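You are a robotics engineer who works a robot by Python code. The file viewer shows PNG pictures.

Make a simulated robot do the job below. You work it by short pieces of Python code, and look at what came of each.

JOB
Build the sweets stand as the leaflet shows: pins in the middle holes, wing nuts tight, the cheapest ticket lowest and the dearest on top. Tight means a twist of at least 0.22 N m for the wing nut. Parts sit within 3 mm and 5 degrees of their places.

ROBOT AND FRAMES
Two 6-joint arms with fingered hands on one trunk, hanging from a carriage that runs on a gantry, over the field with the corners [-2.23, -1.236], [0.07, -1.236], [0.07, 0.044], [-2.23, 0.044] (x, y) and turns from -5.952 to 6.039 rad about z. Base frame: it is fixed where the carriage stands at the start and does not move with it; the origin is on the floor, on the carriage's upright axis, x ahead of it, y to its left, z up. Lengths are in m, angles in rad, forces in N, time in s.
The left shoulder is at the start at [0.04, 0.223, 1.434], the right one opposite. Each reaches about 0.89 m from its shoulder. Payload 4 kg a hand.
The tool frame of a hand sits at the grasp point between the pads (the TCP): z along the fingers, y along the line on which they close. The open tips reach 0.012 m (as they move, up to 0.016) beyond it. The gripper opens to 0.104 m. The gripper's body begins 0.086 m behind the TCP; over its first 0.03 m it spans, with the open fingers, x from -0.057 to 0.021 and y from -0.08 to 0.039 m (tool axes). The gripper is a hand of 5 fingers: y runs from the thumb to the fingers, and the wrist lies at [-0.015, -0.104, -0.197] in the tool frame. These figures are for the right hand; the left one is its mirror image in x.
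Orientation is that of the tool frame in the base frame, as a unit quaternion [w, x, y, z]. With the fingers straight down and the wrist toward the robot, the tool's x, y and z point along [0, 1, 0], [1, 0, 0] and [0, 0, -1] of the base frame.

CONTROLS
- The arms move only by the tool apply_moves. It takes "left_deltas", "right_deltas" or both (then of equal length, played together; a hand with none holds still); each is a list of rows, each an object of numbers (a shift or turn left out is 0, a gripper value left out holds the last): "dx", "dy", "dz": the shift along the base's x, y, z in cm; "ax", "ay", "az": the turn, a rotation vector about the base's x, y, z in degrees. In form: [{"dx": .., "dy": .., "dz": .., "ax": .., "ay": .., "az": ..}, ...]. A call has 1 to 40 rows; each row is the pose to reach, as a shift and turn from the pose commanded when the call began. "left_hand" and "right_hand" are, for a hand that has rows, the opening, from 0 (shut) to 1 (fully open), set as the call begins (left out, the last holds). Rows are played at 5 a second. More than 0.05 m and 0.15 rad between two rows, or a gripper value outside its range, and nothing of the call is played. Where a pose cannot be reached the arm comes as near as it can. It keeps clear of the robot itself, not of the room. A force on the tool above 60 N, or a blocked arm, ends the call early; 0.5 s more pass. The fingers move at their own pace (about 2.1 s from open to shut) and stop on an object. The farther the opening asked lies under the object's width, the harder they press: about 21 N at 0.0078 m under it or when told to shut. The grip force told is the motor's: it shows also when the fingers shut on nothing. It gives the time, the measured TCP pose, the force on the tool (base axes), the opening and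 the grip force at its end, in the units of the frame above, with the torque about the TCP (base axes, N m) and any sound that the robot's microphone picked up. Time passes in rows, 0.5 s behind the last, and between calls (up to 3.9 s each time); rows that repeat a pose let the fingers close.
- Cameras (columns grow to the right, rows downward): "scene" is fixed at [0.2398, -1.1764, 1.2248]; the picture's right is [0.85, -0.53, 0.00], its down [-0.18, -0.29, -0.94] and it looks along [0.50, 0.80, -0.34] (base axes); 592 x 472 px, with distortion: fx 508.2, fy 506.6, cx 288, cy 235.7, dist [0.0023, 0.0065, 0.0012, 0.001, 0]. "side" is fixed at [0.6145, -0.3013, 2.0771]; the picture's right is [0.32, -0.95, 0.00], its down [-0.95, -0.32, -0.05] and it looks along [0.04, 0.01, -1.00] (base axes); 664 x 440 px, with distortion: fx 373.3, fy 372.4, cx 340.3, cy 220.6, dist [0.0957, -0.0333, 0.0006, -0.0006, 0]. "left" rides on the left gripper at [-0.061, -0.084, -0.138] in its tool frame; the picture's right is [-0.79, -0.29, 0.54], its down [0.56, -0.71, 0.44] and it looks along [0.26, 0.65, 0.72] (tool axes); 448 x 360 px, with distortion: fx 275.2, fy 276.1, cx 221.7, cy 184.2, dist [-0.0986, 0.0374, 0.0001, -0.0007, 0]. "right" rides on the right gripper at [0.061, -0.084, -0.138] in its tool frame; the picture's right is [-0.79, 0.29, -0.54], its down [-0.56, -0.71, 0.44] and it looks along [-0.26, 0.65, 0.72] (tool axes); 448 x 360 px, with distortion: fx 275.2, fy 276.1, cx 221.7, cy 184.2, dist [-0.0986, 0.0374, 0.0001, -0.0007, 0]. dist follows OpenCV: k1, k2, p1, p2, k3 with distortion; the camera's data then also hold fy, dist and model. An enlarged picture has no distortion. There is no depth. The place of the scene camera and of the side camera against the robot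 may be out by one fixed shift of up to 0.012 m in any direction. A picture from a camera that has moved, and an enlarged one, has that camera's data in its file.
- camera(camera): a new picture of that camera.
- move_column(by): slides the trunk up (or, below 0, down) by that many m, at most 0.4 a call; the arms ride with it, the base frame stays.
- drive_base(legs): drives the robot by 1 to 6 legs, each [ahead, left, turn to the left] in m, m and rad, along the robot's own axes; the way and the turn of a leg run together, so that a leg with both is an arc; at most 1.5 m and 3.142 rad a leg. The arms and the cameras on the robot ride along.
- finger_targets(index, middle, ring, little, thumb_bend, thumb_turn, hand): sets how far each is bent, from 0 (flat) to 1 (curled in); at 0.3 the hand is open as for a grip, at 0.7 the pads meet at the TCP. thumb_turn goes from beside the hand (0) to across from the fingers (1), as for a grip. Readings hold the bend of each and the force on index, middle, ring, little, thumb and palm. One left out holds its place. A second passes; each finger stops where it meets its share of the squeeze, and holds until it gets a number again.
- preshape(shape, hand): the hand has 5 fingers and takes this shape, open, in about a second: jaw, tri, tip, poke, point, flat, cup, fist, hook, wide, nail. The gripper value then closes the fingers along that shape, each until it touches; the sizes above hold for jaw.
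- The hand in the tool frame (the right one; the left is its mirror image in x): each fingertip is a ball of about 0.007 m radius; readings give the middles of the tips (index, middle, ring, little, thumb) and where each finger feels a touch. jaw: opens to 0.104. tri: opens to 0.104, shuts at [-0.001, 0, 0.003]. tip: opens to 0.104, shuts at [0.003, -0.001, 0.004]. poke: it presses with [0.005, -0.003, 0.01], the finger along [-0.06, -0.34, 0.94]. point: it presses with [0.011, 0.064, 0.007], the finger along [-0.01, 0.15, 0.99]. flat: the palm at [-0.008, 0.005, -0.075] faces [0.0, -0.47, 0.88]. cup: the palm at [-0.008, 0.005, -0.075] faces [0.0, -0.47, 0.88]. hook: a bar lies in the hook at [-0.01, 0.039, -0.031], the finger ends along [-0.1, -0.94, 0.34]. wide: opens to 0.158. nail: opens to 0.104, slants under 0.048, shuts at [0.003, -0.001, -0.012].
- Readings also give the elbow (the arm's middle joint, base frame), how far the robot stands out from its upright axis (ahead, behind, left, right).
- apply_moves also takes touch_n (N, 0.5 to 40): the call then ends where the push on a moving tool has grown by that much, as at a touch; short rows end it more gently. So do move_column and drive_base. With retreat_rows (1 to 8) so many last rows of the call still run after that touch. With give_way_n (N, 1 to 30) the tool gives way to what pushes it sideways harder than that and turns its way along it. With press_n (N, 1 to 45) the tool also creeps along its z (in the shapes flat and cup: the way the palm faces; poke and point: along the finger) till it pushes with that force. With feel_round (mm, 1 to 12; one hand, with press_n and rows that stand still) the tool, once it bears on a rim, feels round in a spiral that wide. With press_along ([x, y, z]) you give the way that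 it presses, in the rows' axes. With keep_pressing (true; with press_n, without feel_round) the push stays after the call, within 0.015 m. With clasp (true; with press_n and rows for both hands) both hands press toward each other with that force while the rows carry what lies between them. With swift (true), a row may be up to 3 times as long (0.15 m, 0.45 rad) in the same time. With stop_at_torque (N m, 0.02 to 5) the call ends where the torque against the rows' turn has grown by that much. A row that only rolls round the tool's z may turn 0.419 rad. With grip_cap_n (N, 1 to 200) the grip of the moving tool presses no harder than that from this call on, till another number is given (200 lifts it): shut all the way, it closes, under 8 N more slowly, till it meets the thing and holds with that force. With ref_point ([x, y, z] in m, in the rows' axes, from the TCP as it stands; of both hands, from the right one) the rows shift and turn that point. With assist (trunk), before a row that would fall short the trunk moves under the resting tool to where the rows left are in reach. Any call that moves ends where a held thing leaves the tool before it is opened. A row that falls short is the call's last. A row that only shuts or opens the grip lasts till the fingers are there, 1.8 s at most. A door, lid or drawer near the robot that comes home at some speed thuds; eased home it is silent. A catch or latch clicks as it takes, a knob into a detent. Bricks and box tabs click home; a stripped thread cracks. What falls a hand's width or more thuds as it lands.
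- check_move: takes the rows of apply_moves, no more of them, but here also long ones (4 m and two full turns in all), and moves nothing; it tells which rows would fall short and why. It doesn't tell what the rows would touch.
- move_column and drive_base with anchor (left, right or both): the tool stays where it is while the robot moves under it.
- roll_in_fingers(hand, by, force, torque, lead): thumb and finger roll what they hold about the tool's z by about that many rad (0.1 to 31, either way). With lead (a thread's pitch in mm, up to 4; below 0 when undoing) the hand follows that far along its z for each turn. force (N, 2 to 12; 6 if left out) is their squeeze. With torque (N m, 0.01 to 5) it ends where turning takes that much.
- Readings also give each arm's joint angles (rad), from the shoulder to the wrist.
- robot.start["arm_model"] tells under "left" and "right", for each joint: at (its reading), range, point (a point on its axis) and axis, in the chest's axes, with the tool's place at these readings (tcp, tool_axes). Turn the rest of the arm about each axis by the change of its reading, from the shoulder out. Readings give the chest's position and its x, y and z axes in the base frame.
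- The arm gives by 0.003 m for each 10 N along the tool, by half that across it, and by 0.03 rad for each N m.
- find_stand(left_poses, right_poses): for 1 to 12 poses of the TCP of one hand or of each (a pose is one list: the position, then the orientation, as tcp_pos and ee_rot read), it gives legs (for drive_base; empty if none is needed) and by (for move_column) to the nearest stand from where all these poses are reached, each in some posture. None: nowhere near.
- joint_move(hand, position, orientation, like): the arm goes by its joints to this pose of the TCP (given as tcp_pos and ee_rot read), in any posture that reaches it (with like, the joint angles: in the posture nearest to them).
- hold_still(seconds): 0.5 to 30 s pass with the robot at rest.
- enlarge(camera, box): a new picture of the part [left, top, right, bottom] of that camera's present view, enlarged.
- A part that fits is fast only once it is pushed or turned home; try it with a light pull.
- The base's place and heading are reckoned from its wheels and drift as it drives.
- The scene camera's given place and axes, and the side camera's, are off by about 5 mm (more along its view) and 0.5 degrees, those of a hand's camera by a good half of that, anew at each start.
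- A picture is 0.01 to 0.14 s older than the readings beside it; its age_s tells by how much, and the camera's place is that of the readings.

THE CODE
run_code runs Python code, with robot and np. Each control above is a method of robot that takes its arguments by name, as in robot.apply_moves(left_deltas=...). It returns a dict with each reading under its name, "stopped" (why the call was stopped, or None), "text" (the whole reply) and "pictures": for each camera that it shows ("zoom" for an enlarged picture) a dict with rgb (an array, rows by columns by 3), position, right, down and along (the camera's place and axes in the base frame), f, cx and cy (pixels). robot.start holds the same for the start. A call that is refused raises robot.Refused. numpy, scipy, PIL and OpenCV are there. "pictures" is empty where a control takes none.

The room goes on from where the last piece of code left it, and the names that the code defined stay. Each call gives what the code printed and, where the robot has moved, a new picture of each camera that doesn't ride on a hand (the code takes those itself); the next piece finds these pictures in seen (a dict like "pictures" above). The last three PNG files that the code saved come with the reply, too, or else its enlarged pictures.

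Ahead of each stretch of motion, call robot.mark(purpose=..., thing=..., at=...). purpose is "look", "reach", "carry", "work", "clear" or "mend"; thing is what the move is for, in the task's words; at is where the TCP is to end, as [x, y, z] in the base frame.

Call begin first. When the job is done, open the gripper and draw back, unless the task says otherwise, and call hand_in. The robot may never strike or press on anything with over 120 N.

Request:
begin()

```text
The code runs in /workdir/runs/start0.
t: 0.0
left_tcp_pos: [0.5931, 0.425, 1.0478]
left_ee_rot: [0.0, 0.707, 0.707, 0.0]
left_force: [-0.1, -0.5, -0.1]
left_wrist_torque: [0.0, 0.01, 0.02]
left_width: 0.1036
left_grip_force: 0.1
left_shape: jaw
left_bend: [0.3, 0.3, 0.3, 0.3, 0.3, 0.98]
left_finger forces: [0.0, 0.0, 0.0, 0.0, 0.1, 0.1]
left_fingertips: [[-0.0114, 0.058, 0.003], [0.0095, 0.0592, 0.0039], [0.0307, 0.0592, 0.0002], [0.0547, 0.0547, -0.018], [0.0005, -0.0588, 0.0015]]
left_joint angles: [0.403, 0.414, 0.0, 1.545, 0.417, -1.306, -0.01]
left_elbow: [0.1938, 0.3622, 1.1593]
right_tcp_pos: [0.3348, -0.359, 1.0471]
right_ee_rot: [0.0, 0.707, 0.707, 0.0]
right_force: [0.3, -0.3, 0.0]
right_wrist_torque: [0.02, -0.02, 0.02]
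right_width: 0.104
right_grip_force: 0.1
right_shape: jaw
right_bend: [0.3, 0.3, 0.3, 0.3, 0.3, 0.98]
right_finger forces: [0.0, 0.0, 0.0, 0.0, 0.1, 0.0]
right_fingertips: [[0.0113, 0.058, 0.0031], [-0.0094, 0.0594, 0.0035], [-0.0311, 0.0589, -0.0001], [-0.0548, 0.0551, -0.0186], [0.0005, -0.0586, 0.0028]]
right_joint angles: [-0.681, 0.983, 0.0, 2.426, 0.241, -1.005, 0.838]
right_elbow: [-0.0613, -0.5082, 1.2685]
trunk travel left (down, up): [-0.607, 0.193]
robot x, y, heading: [-0.0024, 0.003, 0.001]
stands out: [0.668, 0.135, 0.487, 0.591]
chest position: [0.0008, 0.0001, 1.4339]
chest axes: [[1.0, 0.0, 0.0], [0.0, 1.0, 0.0], [0.0, 0.0, 1.0]]
at 0 s; pictures: scene, side
```

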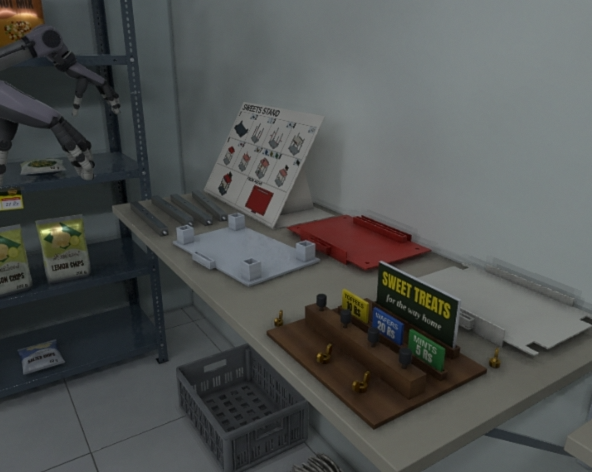

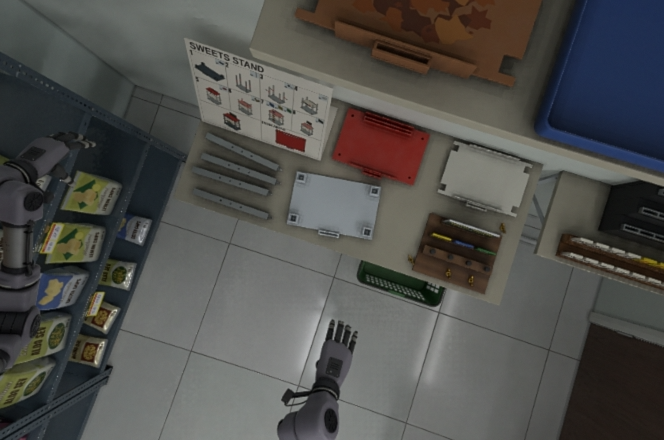

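```python
from PIL import Image
import os
print(robot.start.keys())
def save(p,name):
    Image.fromarray(p['rgb']).save(name)
r=robot.enlarge(camera='side',box=[180,30,340,170]); z=r['pictures']['zoom']; print(z['rgb'].shape, {k:v for k,v in z.items() if k!='rgb'}); save(z,'a.png')
r=robot.enlarge(camera='scene',box=[195,90,335,235]); z=r['pictures']['zoom']; save(z,'b.png')
print(r['text'])
```

```text
dict_keys(['stopped', 'text', 't', 'left_tcp_pos', 'left_ee_rot', 'left_force', 'left_wrist_torque', 'left_width', 'left_grip_force', 'left_shape', 'left_bend', 'left_finger forces', 'left_fingertips', 'left_joint angles', 'left_elbow', 'right_tcp_pos', 'right_ee_rot', 'right_force', 'right_wrist_torque', 'right_width', 'right_grip_force', 'right_shape', 'right_bend', 'right_finger forces', 'right_fingertips', 'right_joint angles', 'right_elbow', 'trunk travel left (down, up)', 'robot x, y, heading', 'stands out', 'chest position', 'chest axes', 'pictures', 'arm_model'])
(441, 664, 3) {'position': array([ 0.6145, -0.3013,  2.0771]), 'right': array([ 0.3193, -0.9477,  0.    ]), 'down': array([-0.9467, -0.3189, -0.0458]), 'along': array([ 0.0434,  0.0146, -0.999 ]), 'f': 1198.6, 'cx': 585.0, 'cy': 600.7, 'age_s': 0.031}
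3.27 times; it has an f, cx and cy of its own
at 0 s; pictures: a.png, b.png
```

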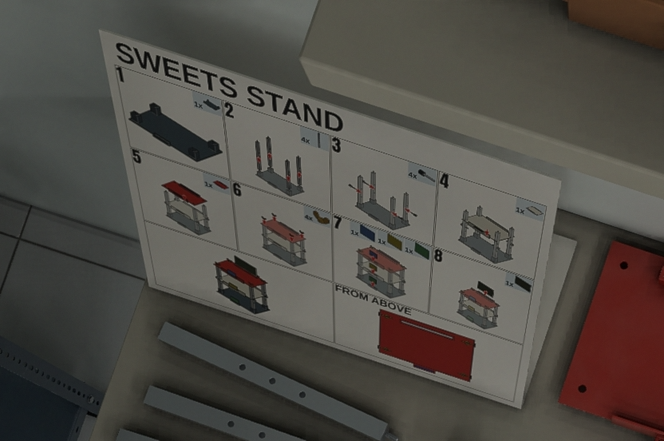

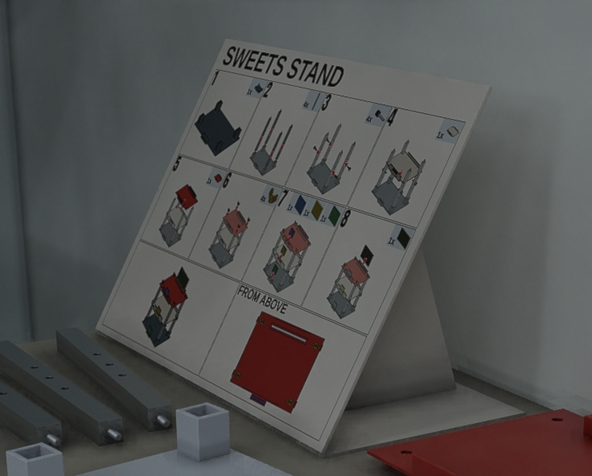

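```python
def zoom(cam,box,name=None,gain=1.0):
    r=robot.enlarge(camera=cam,box=box); z=r['pictures']['zoom']
    if name:
        im=z['rgb'].astype(float)*gain
        Image.fromarray(np.clip(im,0,255).astype(np.uint8)).save(name)
    return z
def up(z,name,s=2,gain=1.5):
    im=Image.fromarray(np.clip(z['rgb'].astype(float)*gain,0,255).astype(np.uint8))
    im=im.resize((im.width*s,im.height*s),Image.BICUBIC); im.save(name)
z=zoom('side',[190,50,270,105]); up(z,'a.png')
z=zoom('side',[255,65,335,120]); up(z,'b.png')
z=zoom('side',[200,88,290,145]); up(z,'c.png')
```

```text
at 0 s; pictures: a.png, b.png, c.png
```

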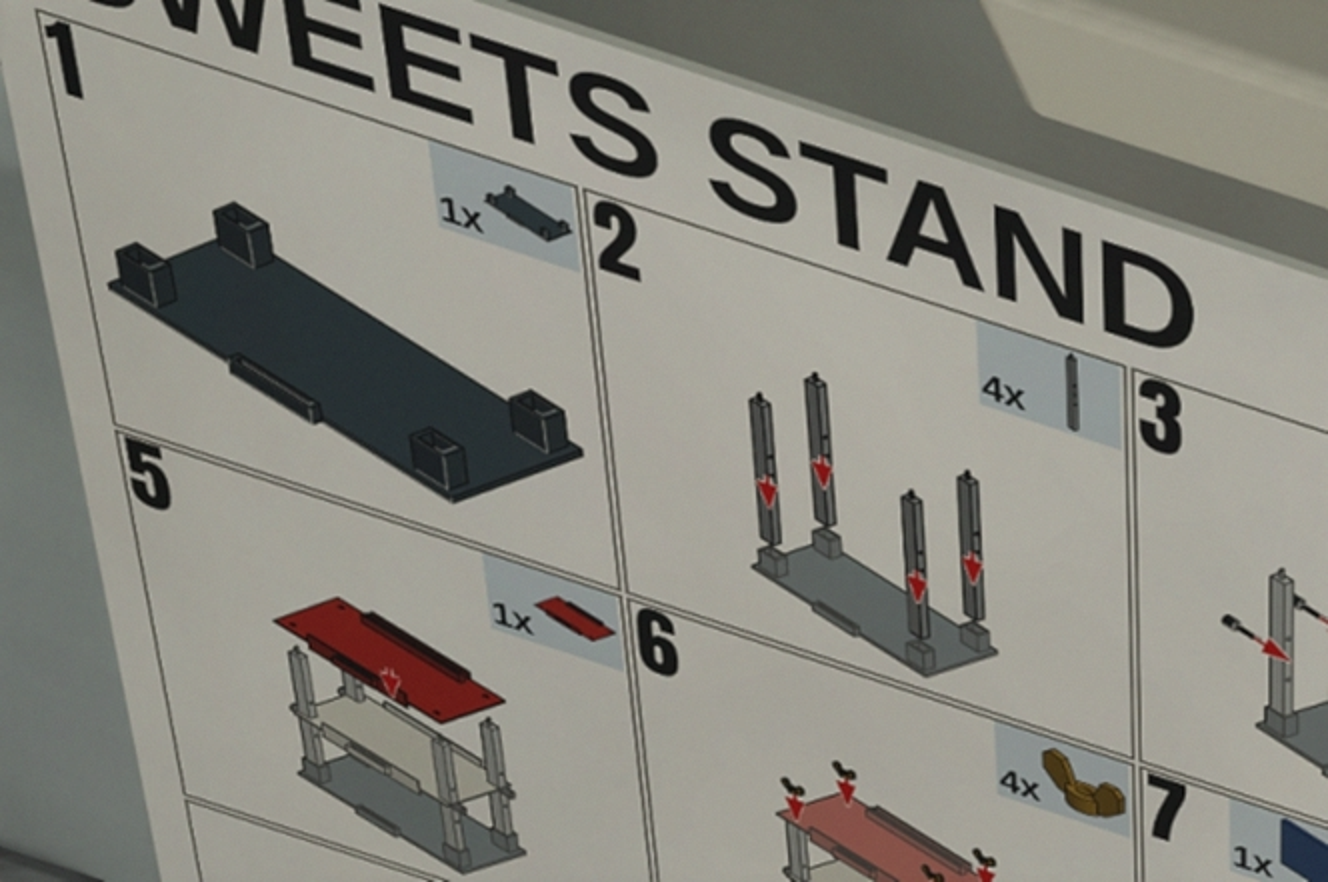

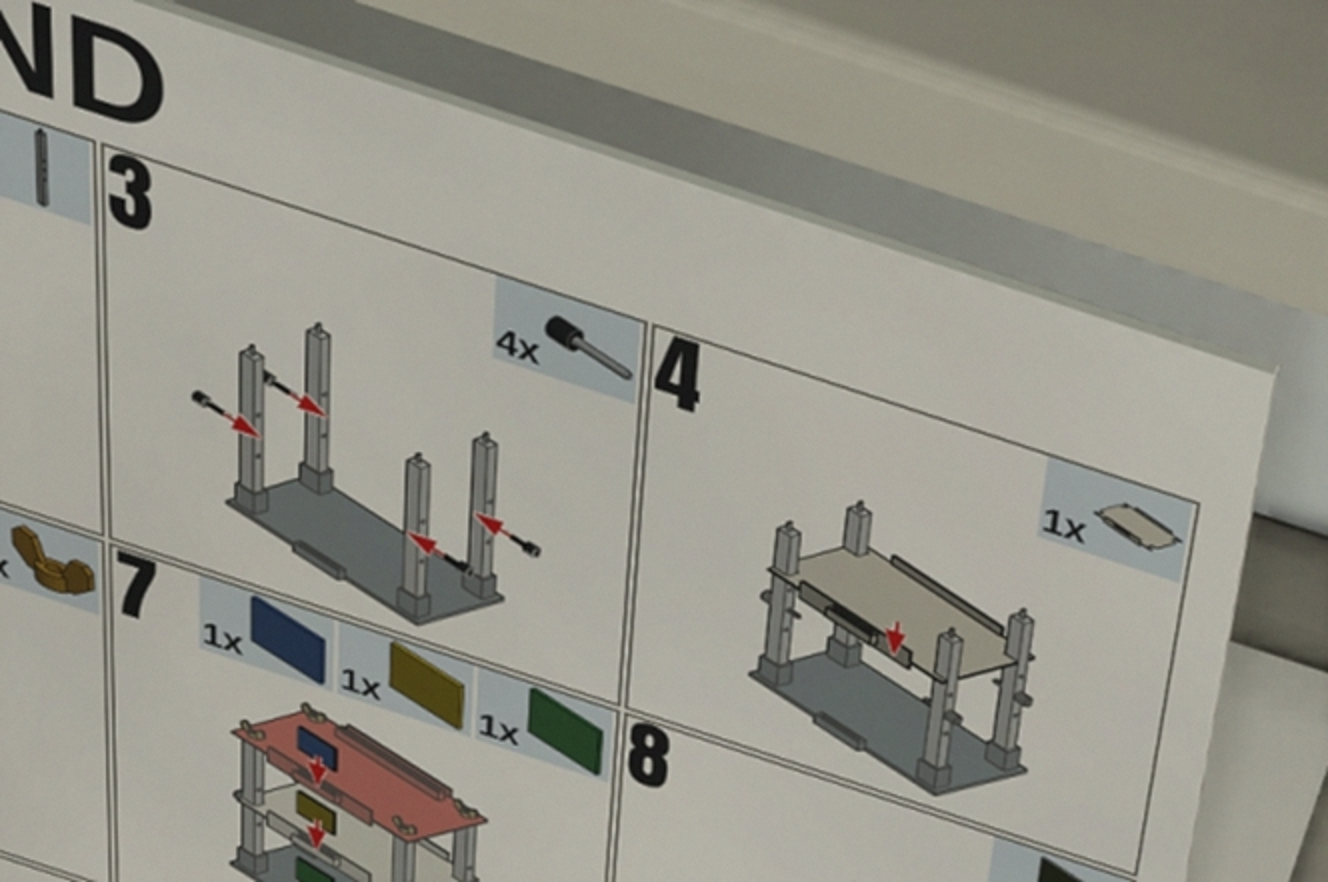

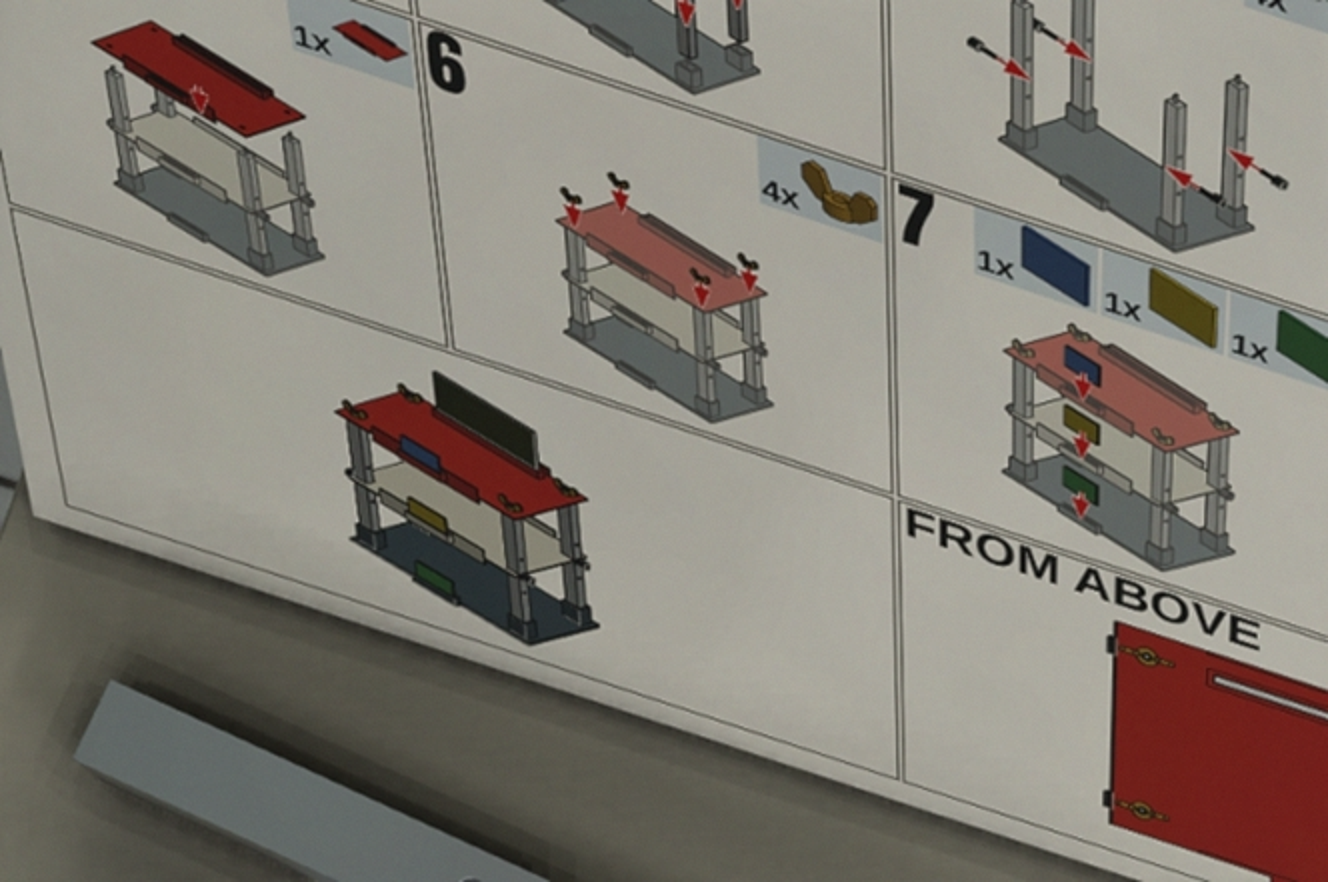

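```python
z=zoom('side',[255,100,335,160]); up(z,'a.png')
z=zoom('side',[400,200,520,305]); up(z,'b.png')
z=zoom('scene',[260,250,510,430]); up(z,'c.png')
```

```text
at 0 s; pictures: a.png, b.png, c.png
```

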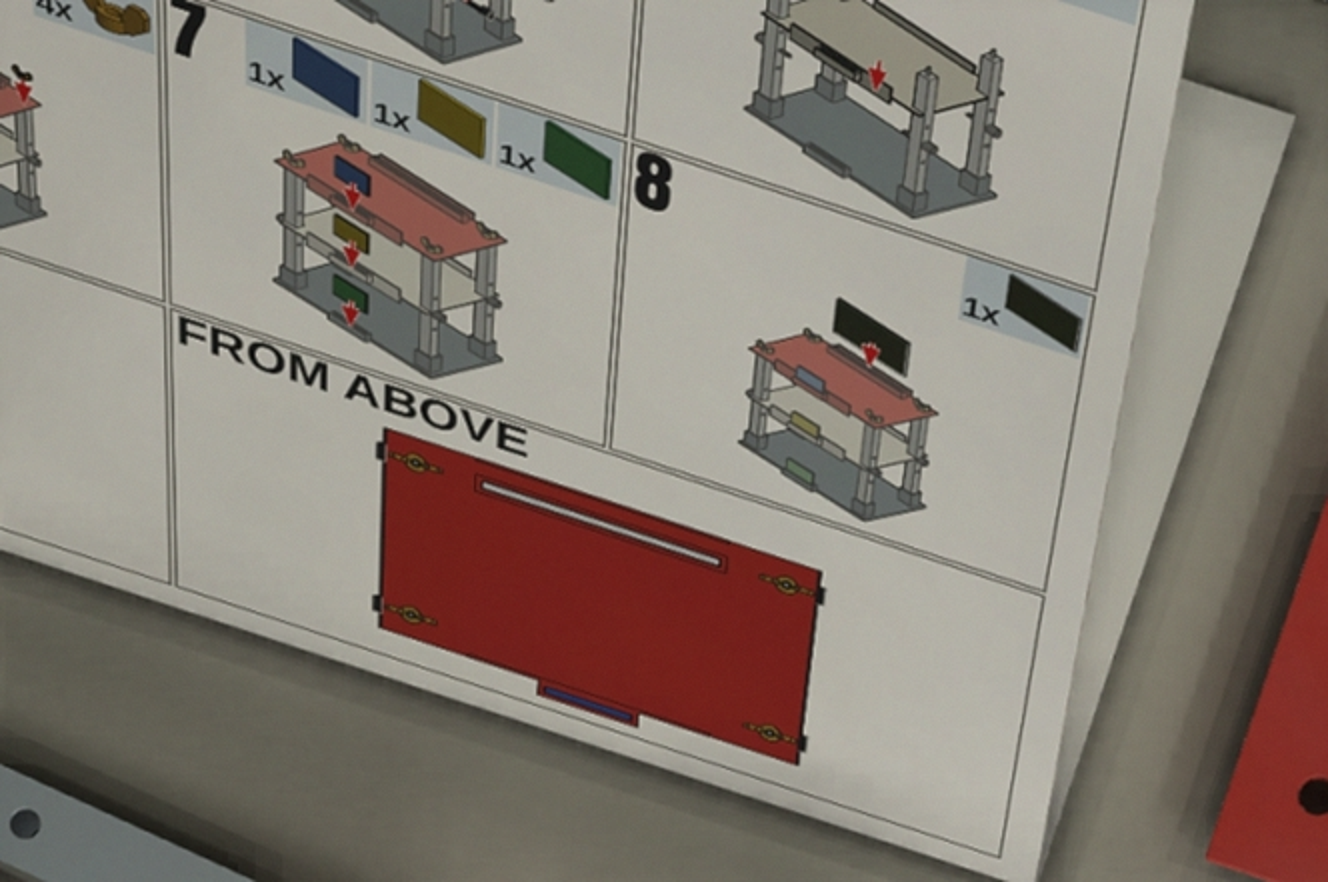

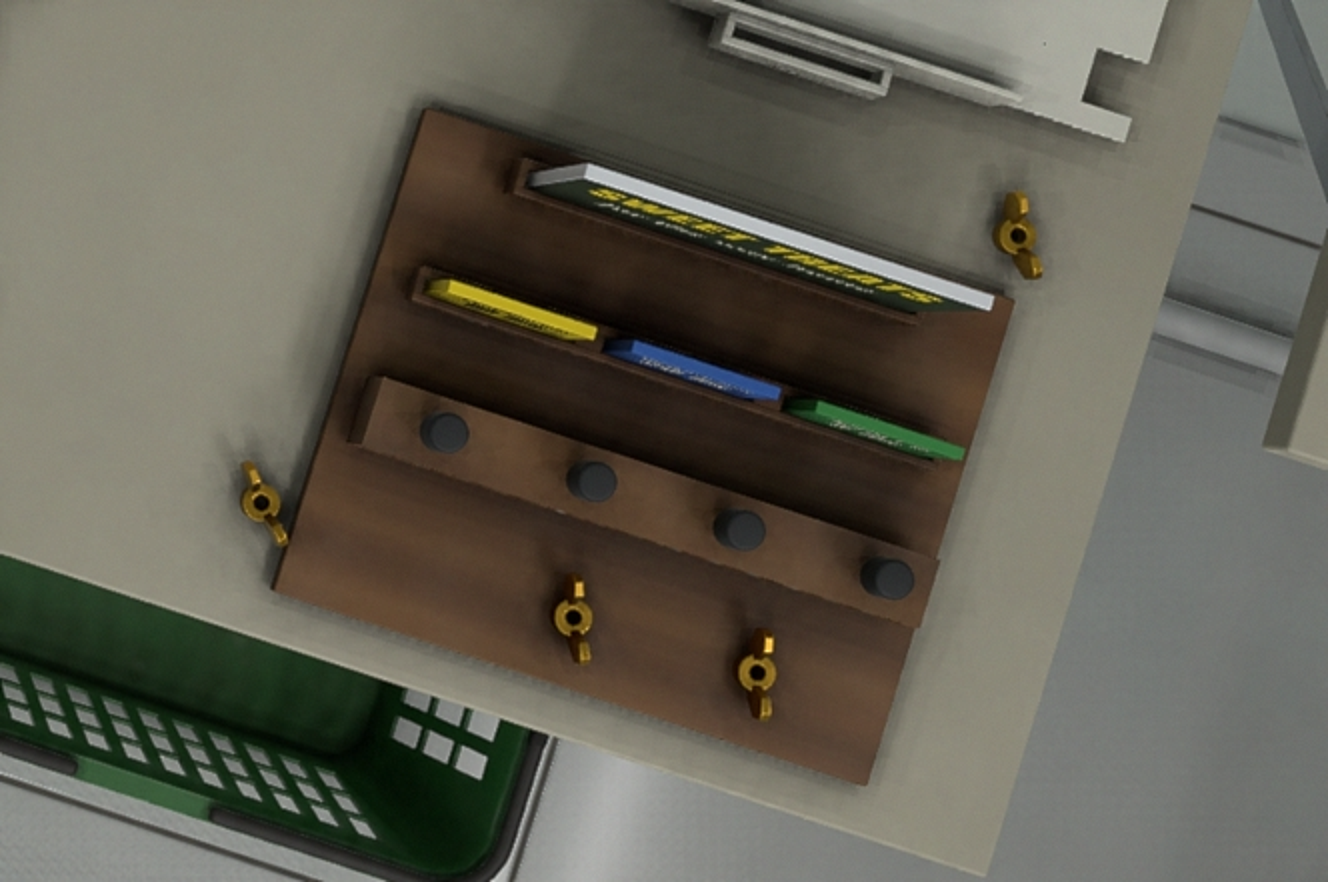

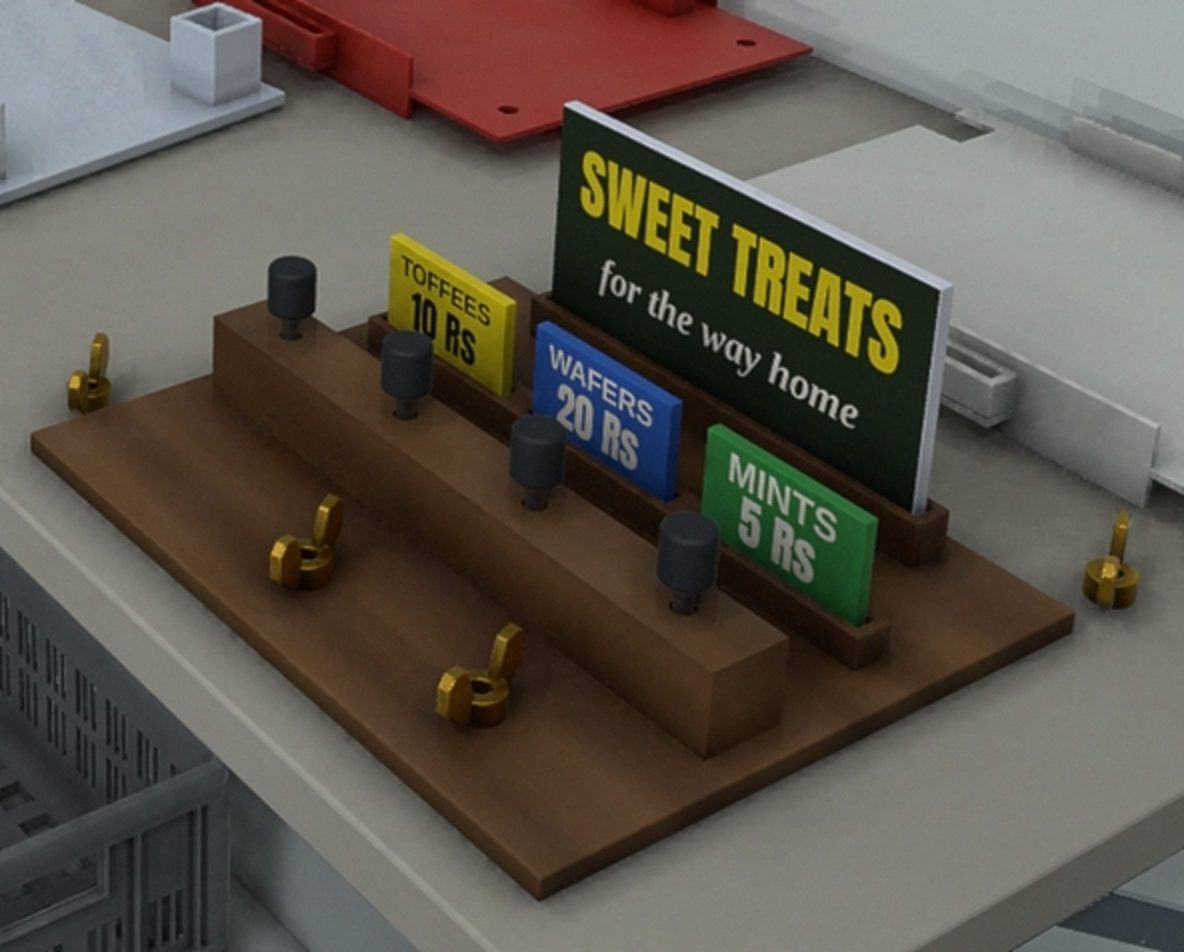

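```python
Z={}
Z['side_base']=zoom('side',[275,160,395,250]); up(Z['side_base'],'a.png')
Z['scene_base']=zoom('scene',[165,200,330,295]); up(Z['scene_base'],'b.png')
Z['side_posts']=zoom('side',[180,120,295,230]); up(Z['side_posts'],'c.png')
```

```text
at 0 s; pictures: a.png, b.png, c.png
```

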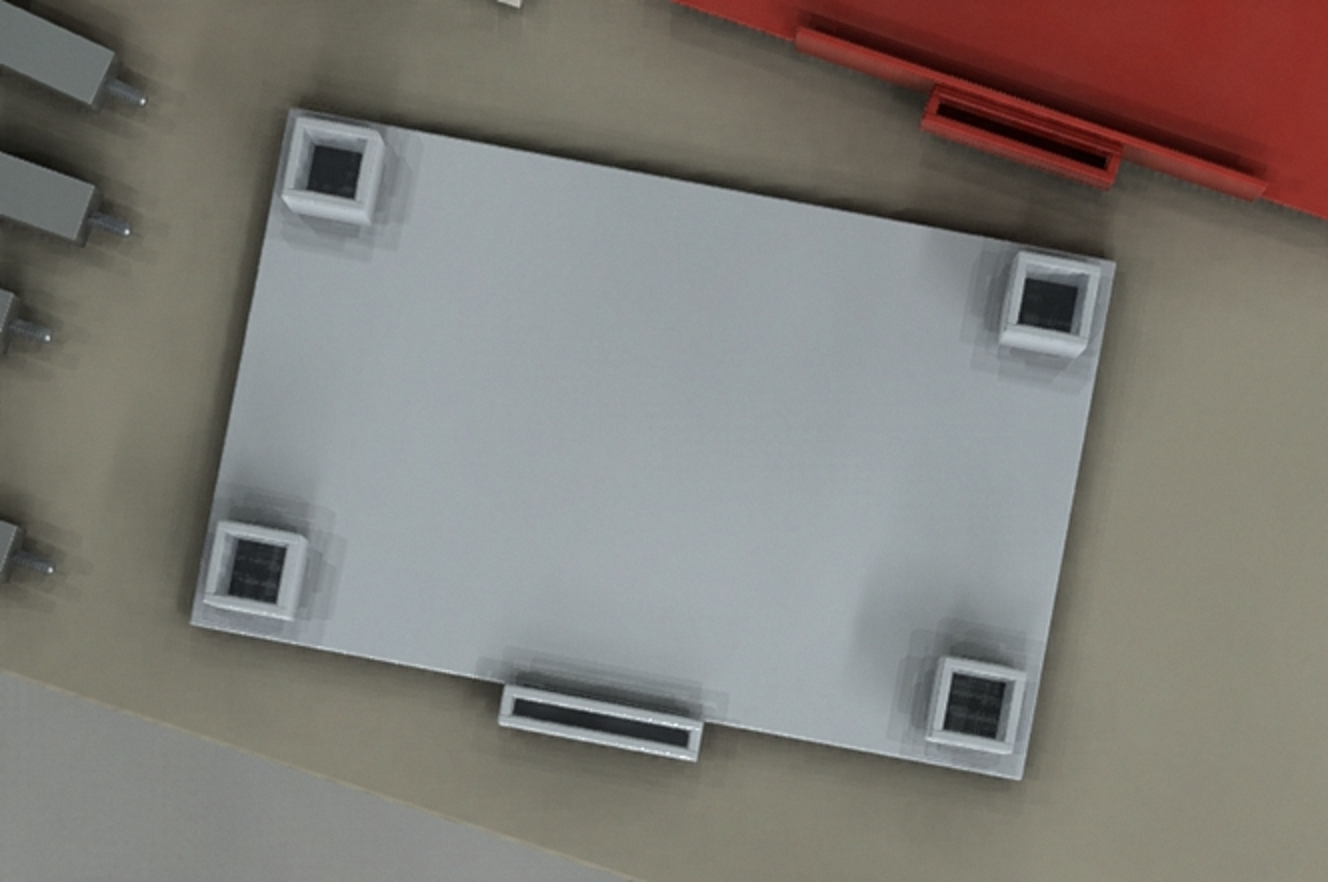

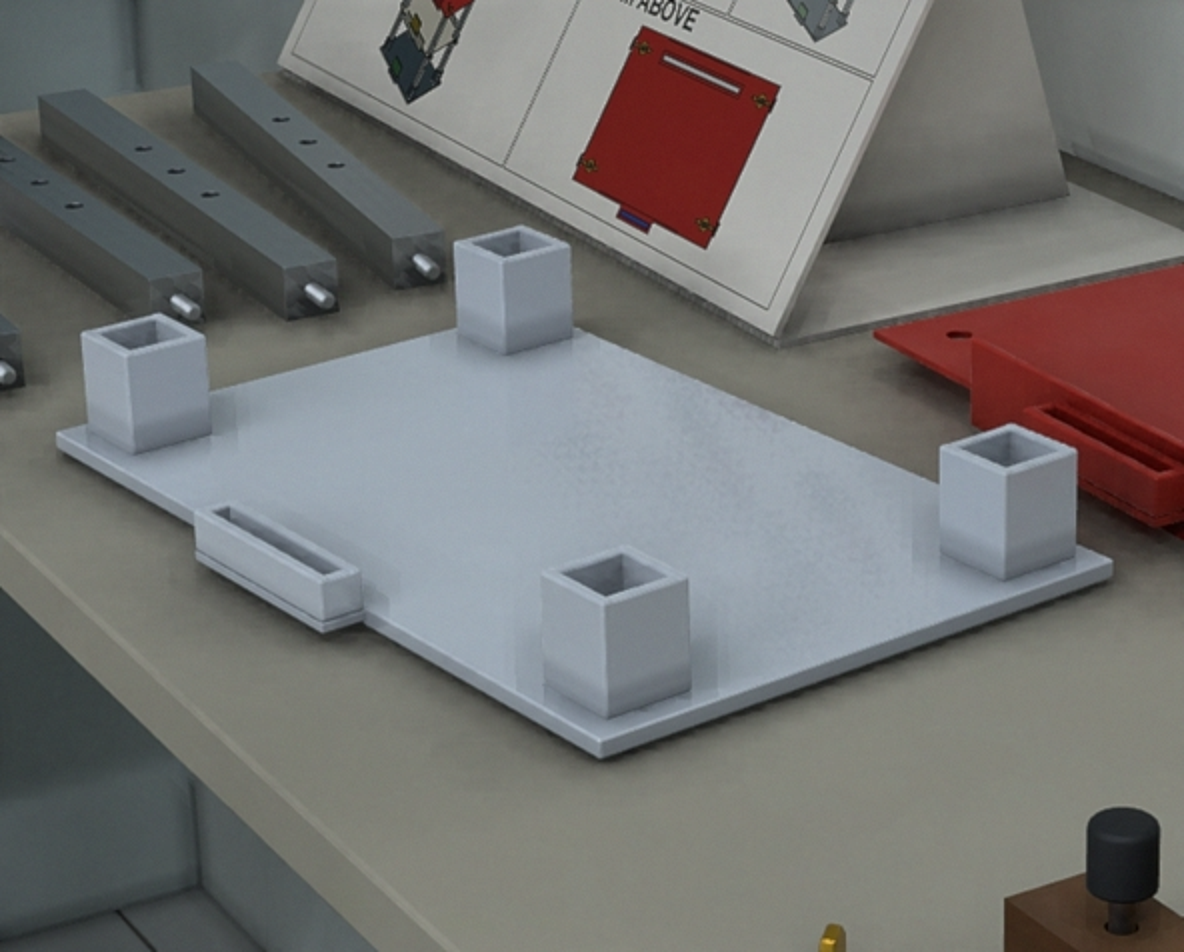

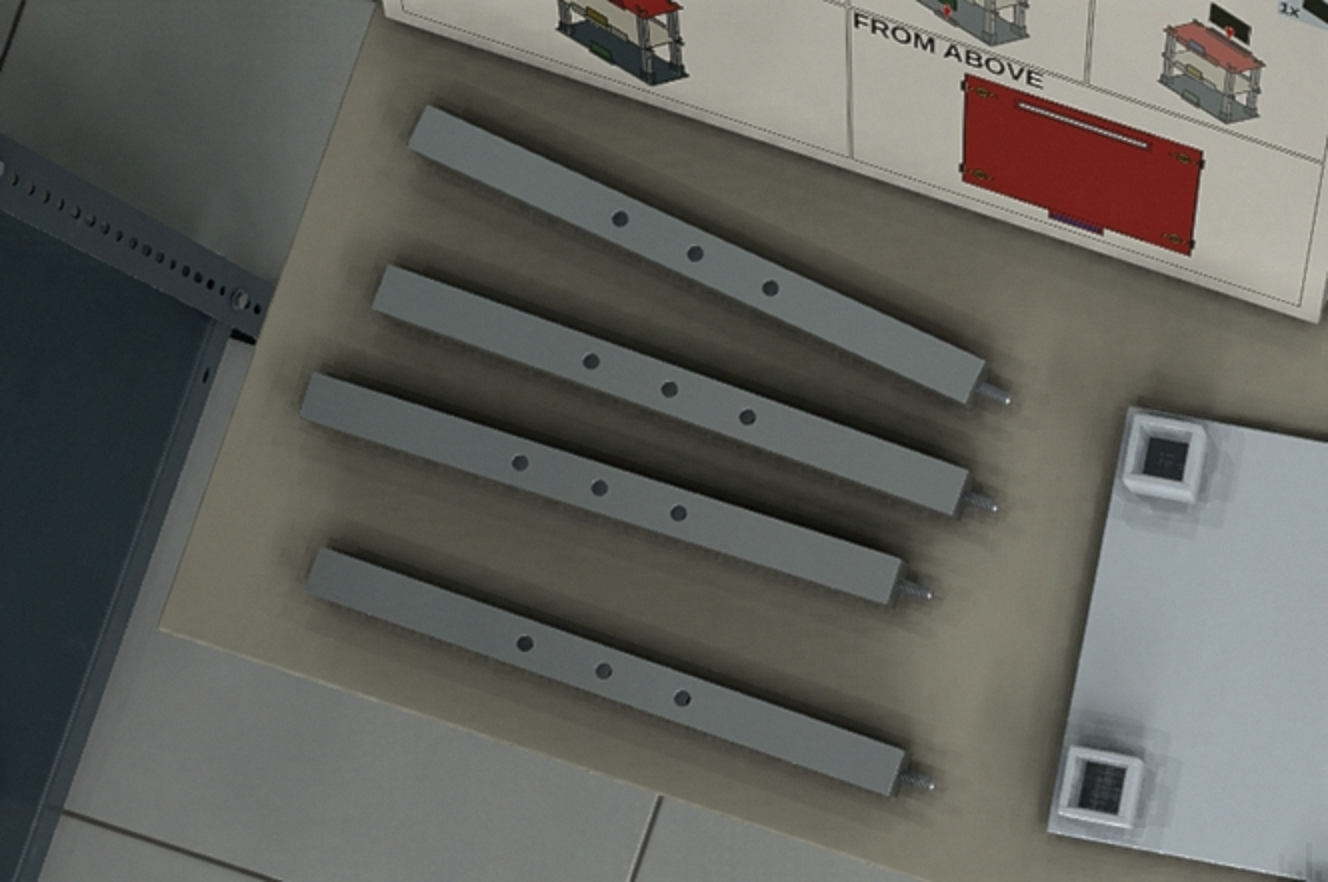

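```python
Z['side_red']=zoom('side',[325,100,440,192]); up(Z['side_red'],'a.png')
Z['side_white']=zoom('side',[430,130,545,225]); up(Z['side_white'],'b.png')
Z['scene_posts']=zoom('scene',[115,180,245,255]); up(Z['scene_posts'],'c.png')
```

```text
at 0 s; pictures: a.png, b.png, c.png
```

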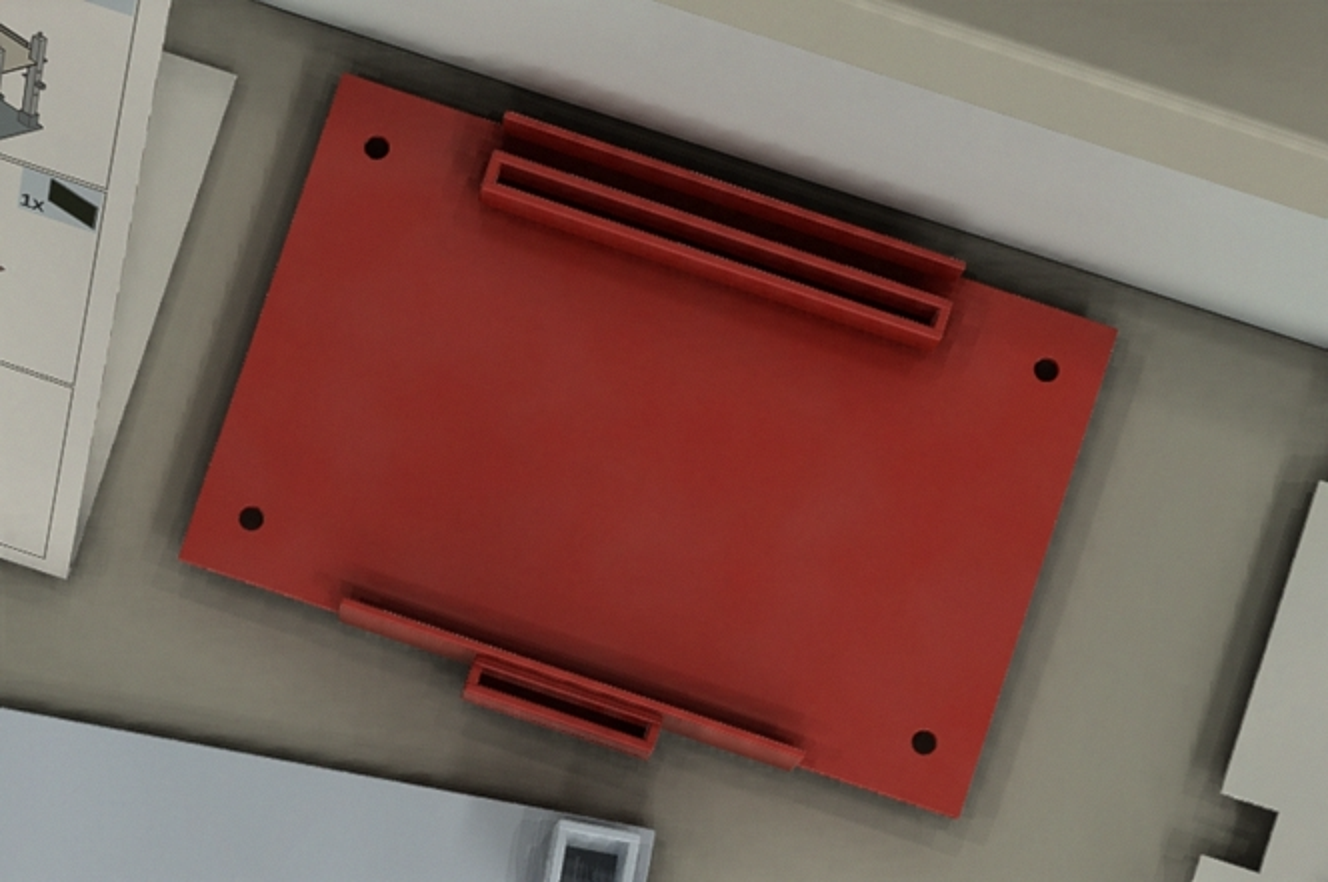

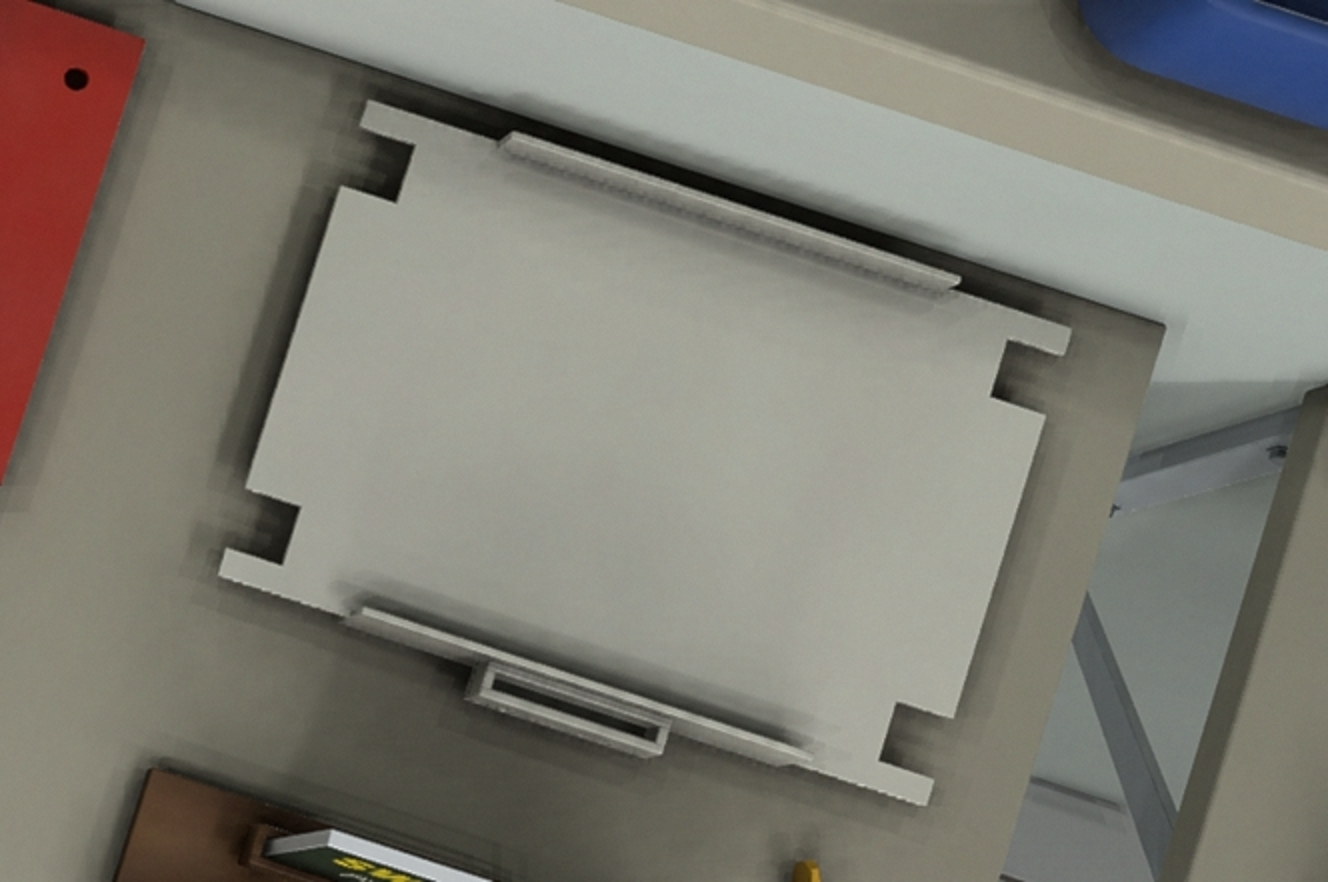

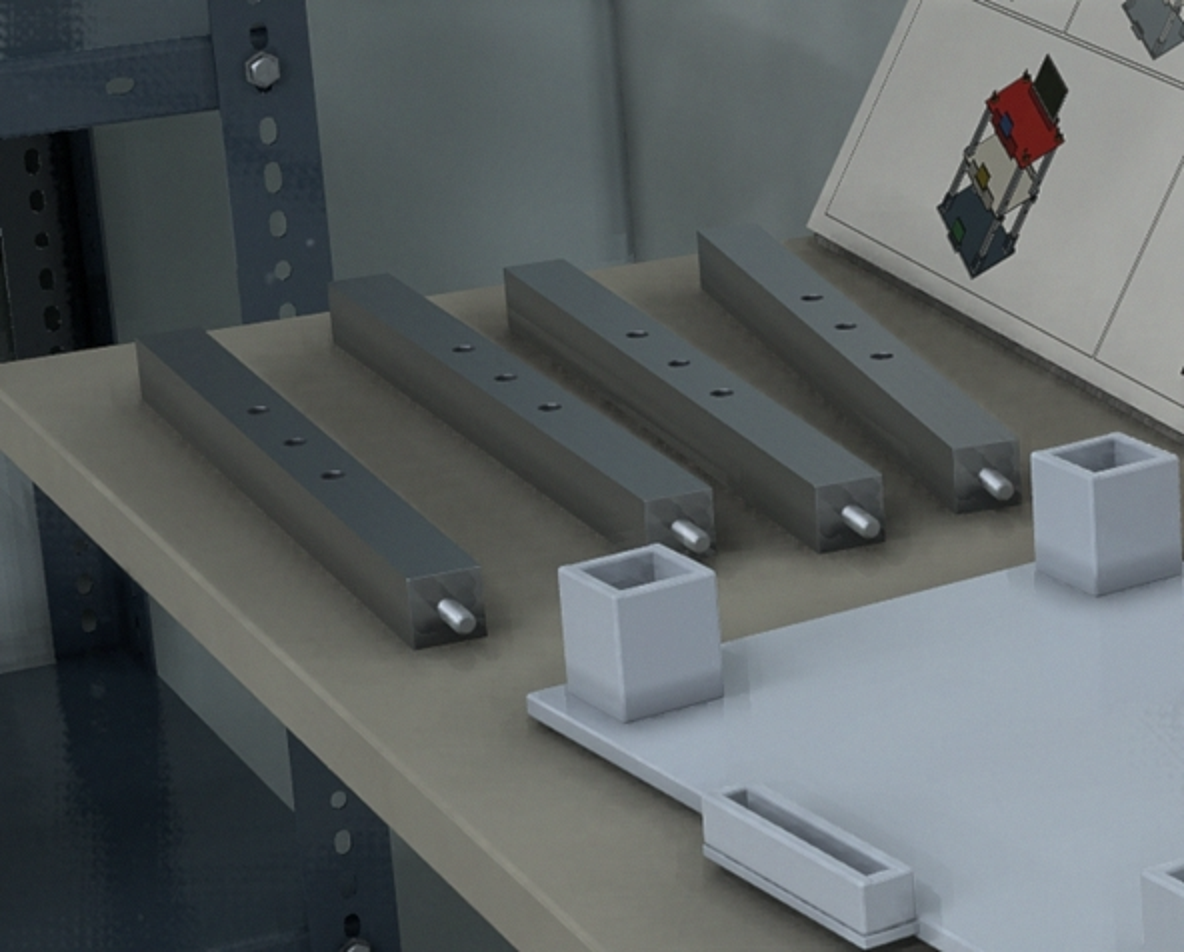

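```python
Z['scene_red']=zoom('scene',[280,190,440,285]); up(Z['scene_red'],'a.png')
Z['scene_white']=zoom('scene',[410,245,592,370]); up(Z['scene_white'],'b.png')
import pprint
pprint.pprint(robot.start['arm_model'])
for k in ['scene','side']:
    print({kk:v for kk,v in robot.start['pictures'][k].items() if kk!='rgb'})
Z['side_rack']=zoom('side',[400,200,520,305])
Z['scene_rack']=zoom('scene',[260,250,510,430])
im=Image.fromarray(robot.start['pictures']['side']['rgb']); im.resize((1328,880),Image.BICUBIC).save('c.png')
```

```text
{'left': {'at': [0.40387, 0.41452, 0.0, 1.54444, 0.41713, -1.30463, -0.01117],
          'axis': [[0.0, -1.0, 0.0],
                   [0.9196, 0.0, 0.3929],
                   [0.0, 0.0, 0.0],
                   [0.1582, -0.9153, -0.3703],
                   [-0.9287, -0.0106, -0.3706],
                   [0.0089, -0.9999, 0.0065],
                   [-0.6018, -0.0002, 0.7986]],
          'point': [[0.04, 0.1524, 0.0],
                    [0.04, 0.223, 0.0],
                    [0.0771, 0.2646, -0.0869],
                    [0.1916, 0.3616, -0.2777],
                    [0.2935, 0.3748, -0.2669],
                    [0.4881, 0.4396, -0.1895],
                    [0.5212, 0.4396, -0.2334]],
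          'range': [[-1.15192, 2.96706],
                    [-0.40143, 2.56563],
                    [0.0, 0.0],
                    [0.03491, 2.51327],
                    [-2.86234, 2.86234],
                    [-2.00713, 2.00713],
                    [-3.00197, 3.00197]],
          'slides': [False, False, False, False, False, False, False],
          'tcp': [0.5925, 0.4247, -0.3867],
          'tool_axes': [[0.0, 1.0, 0.0002],
                        [1.0, 0.0, 0.0],
                        [0.0, 0.0002, -1.0]]},
 'right': {'at': [-0.68033, 0.98262, 0.0, 2.42583, 0.24155, -1.00548, 0.83706],
           'axis': [[0.0, -1.0, 0.0],
                    [-0.7773, 0.0, 0.6291],
                    [0.0, 0.0, 0.0],
                    [0.5233, -0.5549, 0.6467],
                    [0.7735, 0.6278, -0.0873],
                    [0.5937, -0.6694, 0.4466],
                    [0.6017, 0.0008, -0.7987]],
           'point': [[0.04, -0.1523, 0.0],
                     [0.04, -0.223, 0.0],
                     [0.004, -0.3089, -0.0445],
                     [-0.0566, -0.5093, -0.1675],
                     [0.0307, -0.4638, -0.199],
                     [0.2303, -0.3738, -0.1894],
                     [0.2634, -0.3737, -0.2334]],
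           'range': [[-1.15192, 2.96706],
                     [-0.40143, 2.56563],
                     [0.0, 0.0],
                     [0.03491, 2.51327],
                     [-2.86234, 2.86234],
                     [-2.00713, 2.00713],
                     [-3.00197, 3.00197]],
           'slides': [False, False, False, False, False, False, False],
           'tcp': [0.3347, -0.3586, -0.3867],
           'tool_axes': [[-0.0007, 1.0, 0.0004],
                         [1.0, 0.0007, -0.0002],
                         [-0.0002, 0.0004, -1.0]]}}
{'position': array([ 0.2398, -1.1764,  1.2248]), 'right': array([ 0.8467, -0.5321,  0.    ]), 'down': array([-0.1828, -0.2908, -0.9391]), 'along': array([ 0.4998,  0.7951, -0.3435]), 'f': 508.2, 'cx': 288.0, 'cy': 235.7, 'fy': 506.6, 'dist': array([0.0023, 0.0065, 0.0012, 0.001 , 0.    ]), 'model': 'radial', 'age_s': 0.039}
{'position': array([ 0.6145, -0.3013,  2.0771]), 'right': array([ 0.3193, -0.9477,  0.    ]), 'down': array([-0.9467, -0.3189, -0.0458]), 'along': array([ 0.0434,  0.0146, -0.999 ]), 'f': 373.3, 'cx': 340.3, 'cy': 220.6, 'fy': 372.4, 'dist': array([ 0.0957, -0.0333,  0.0006, -0.0006,  0.    ]), 'model': 'radial', 'age_s': 0.031}
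at 0 s; pictures: a.png, b.png, c.png
```

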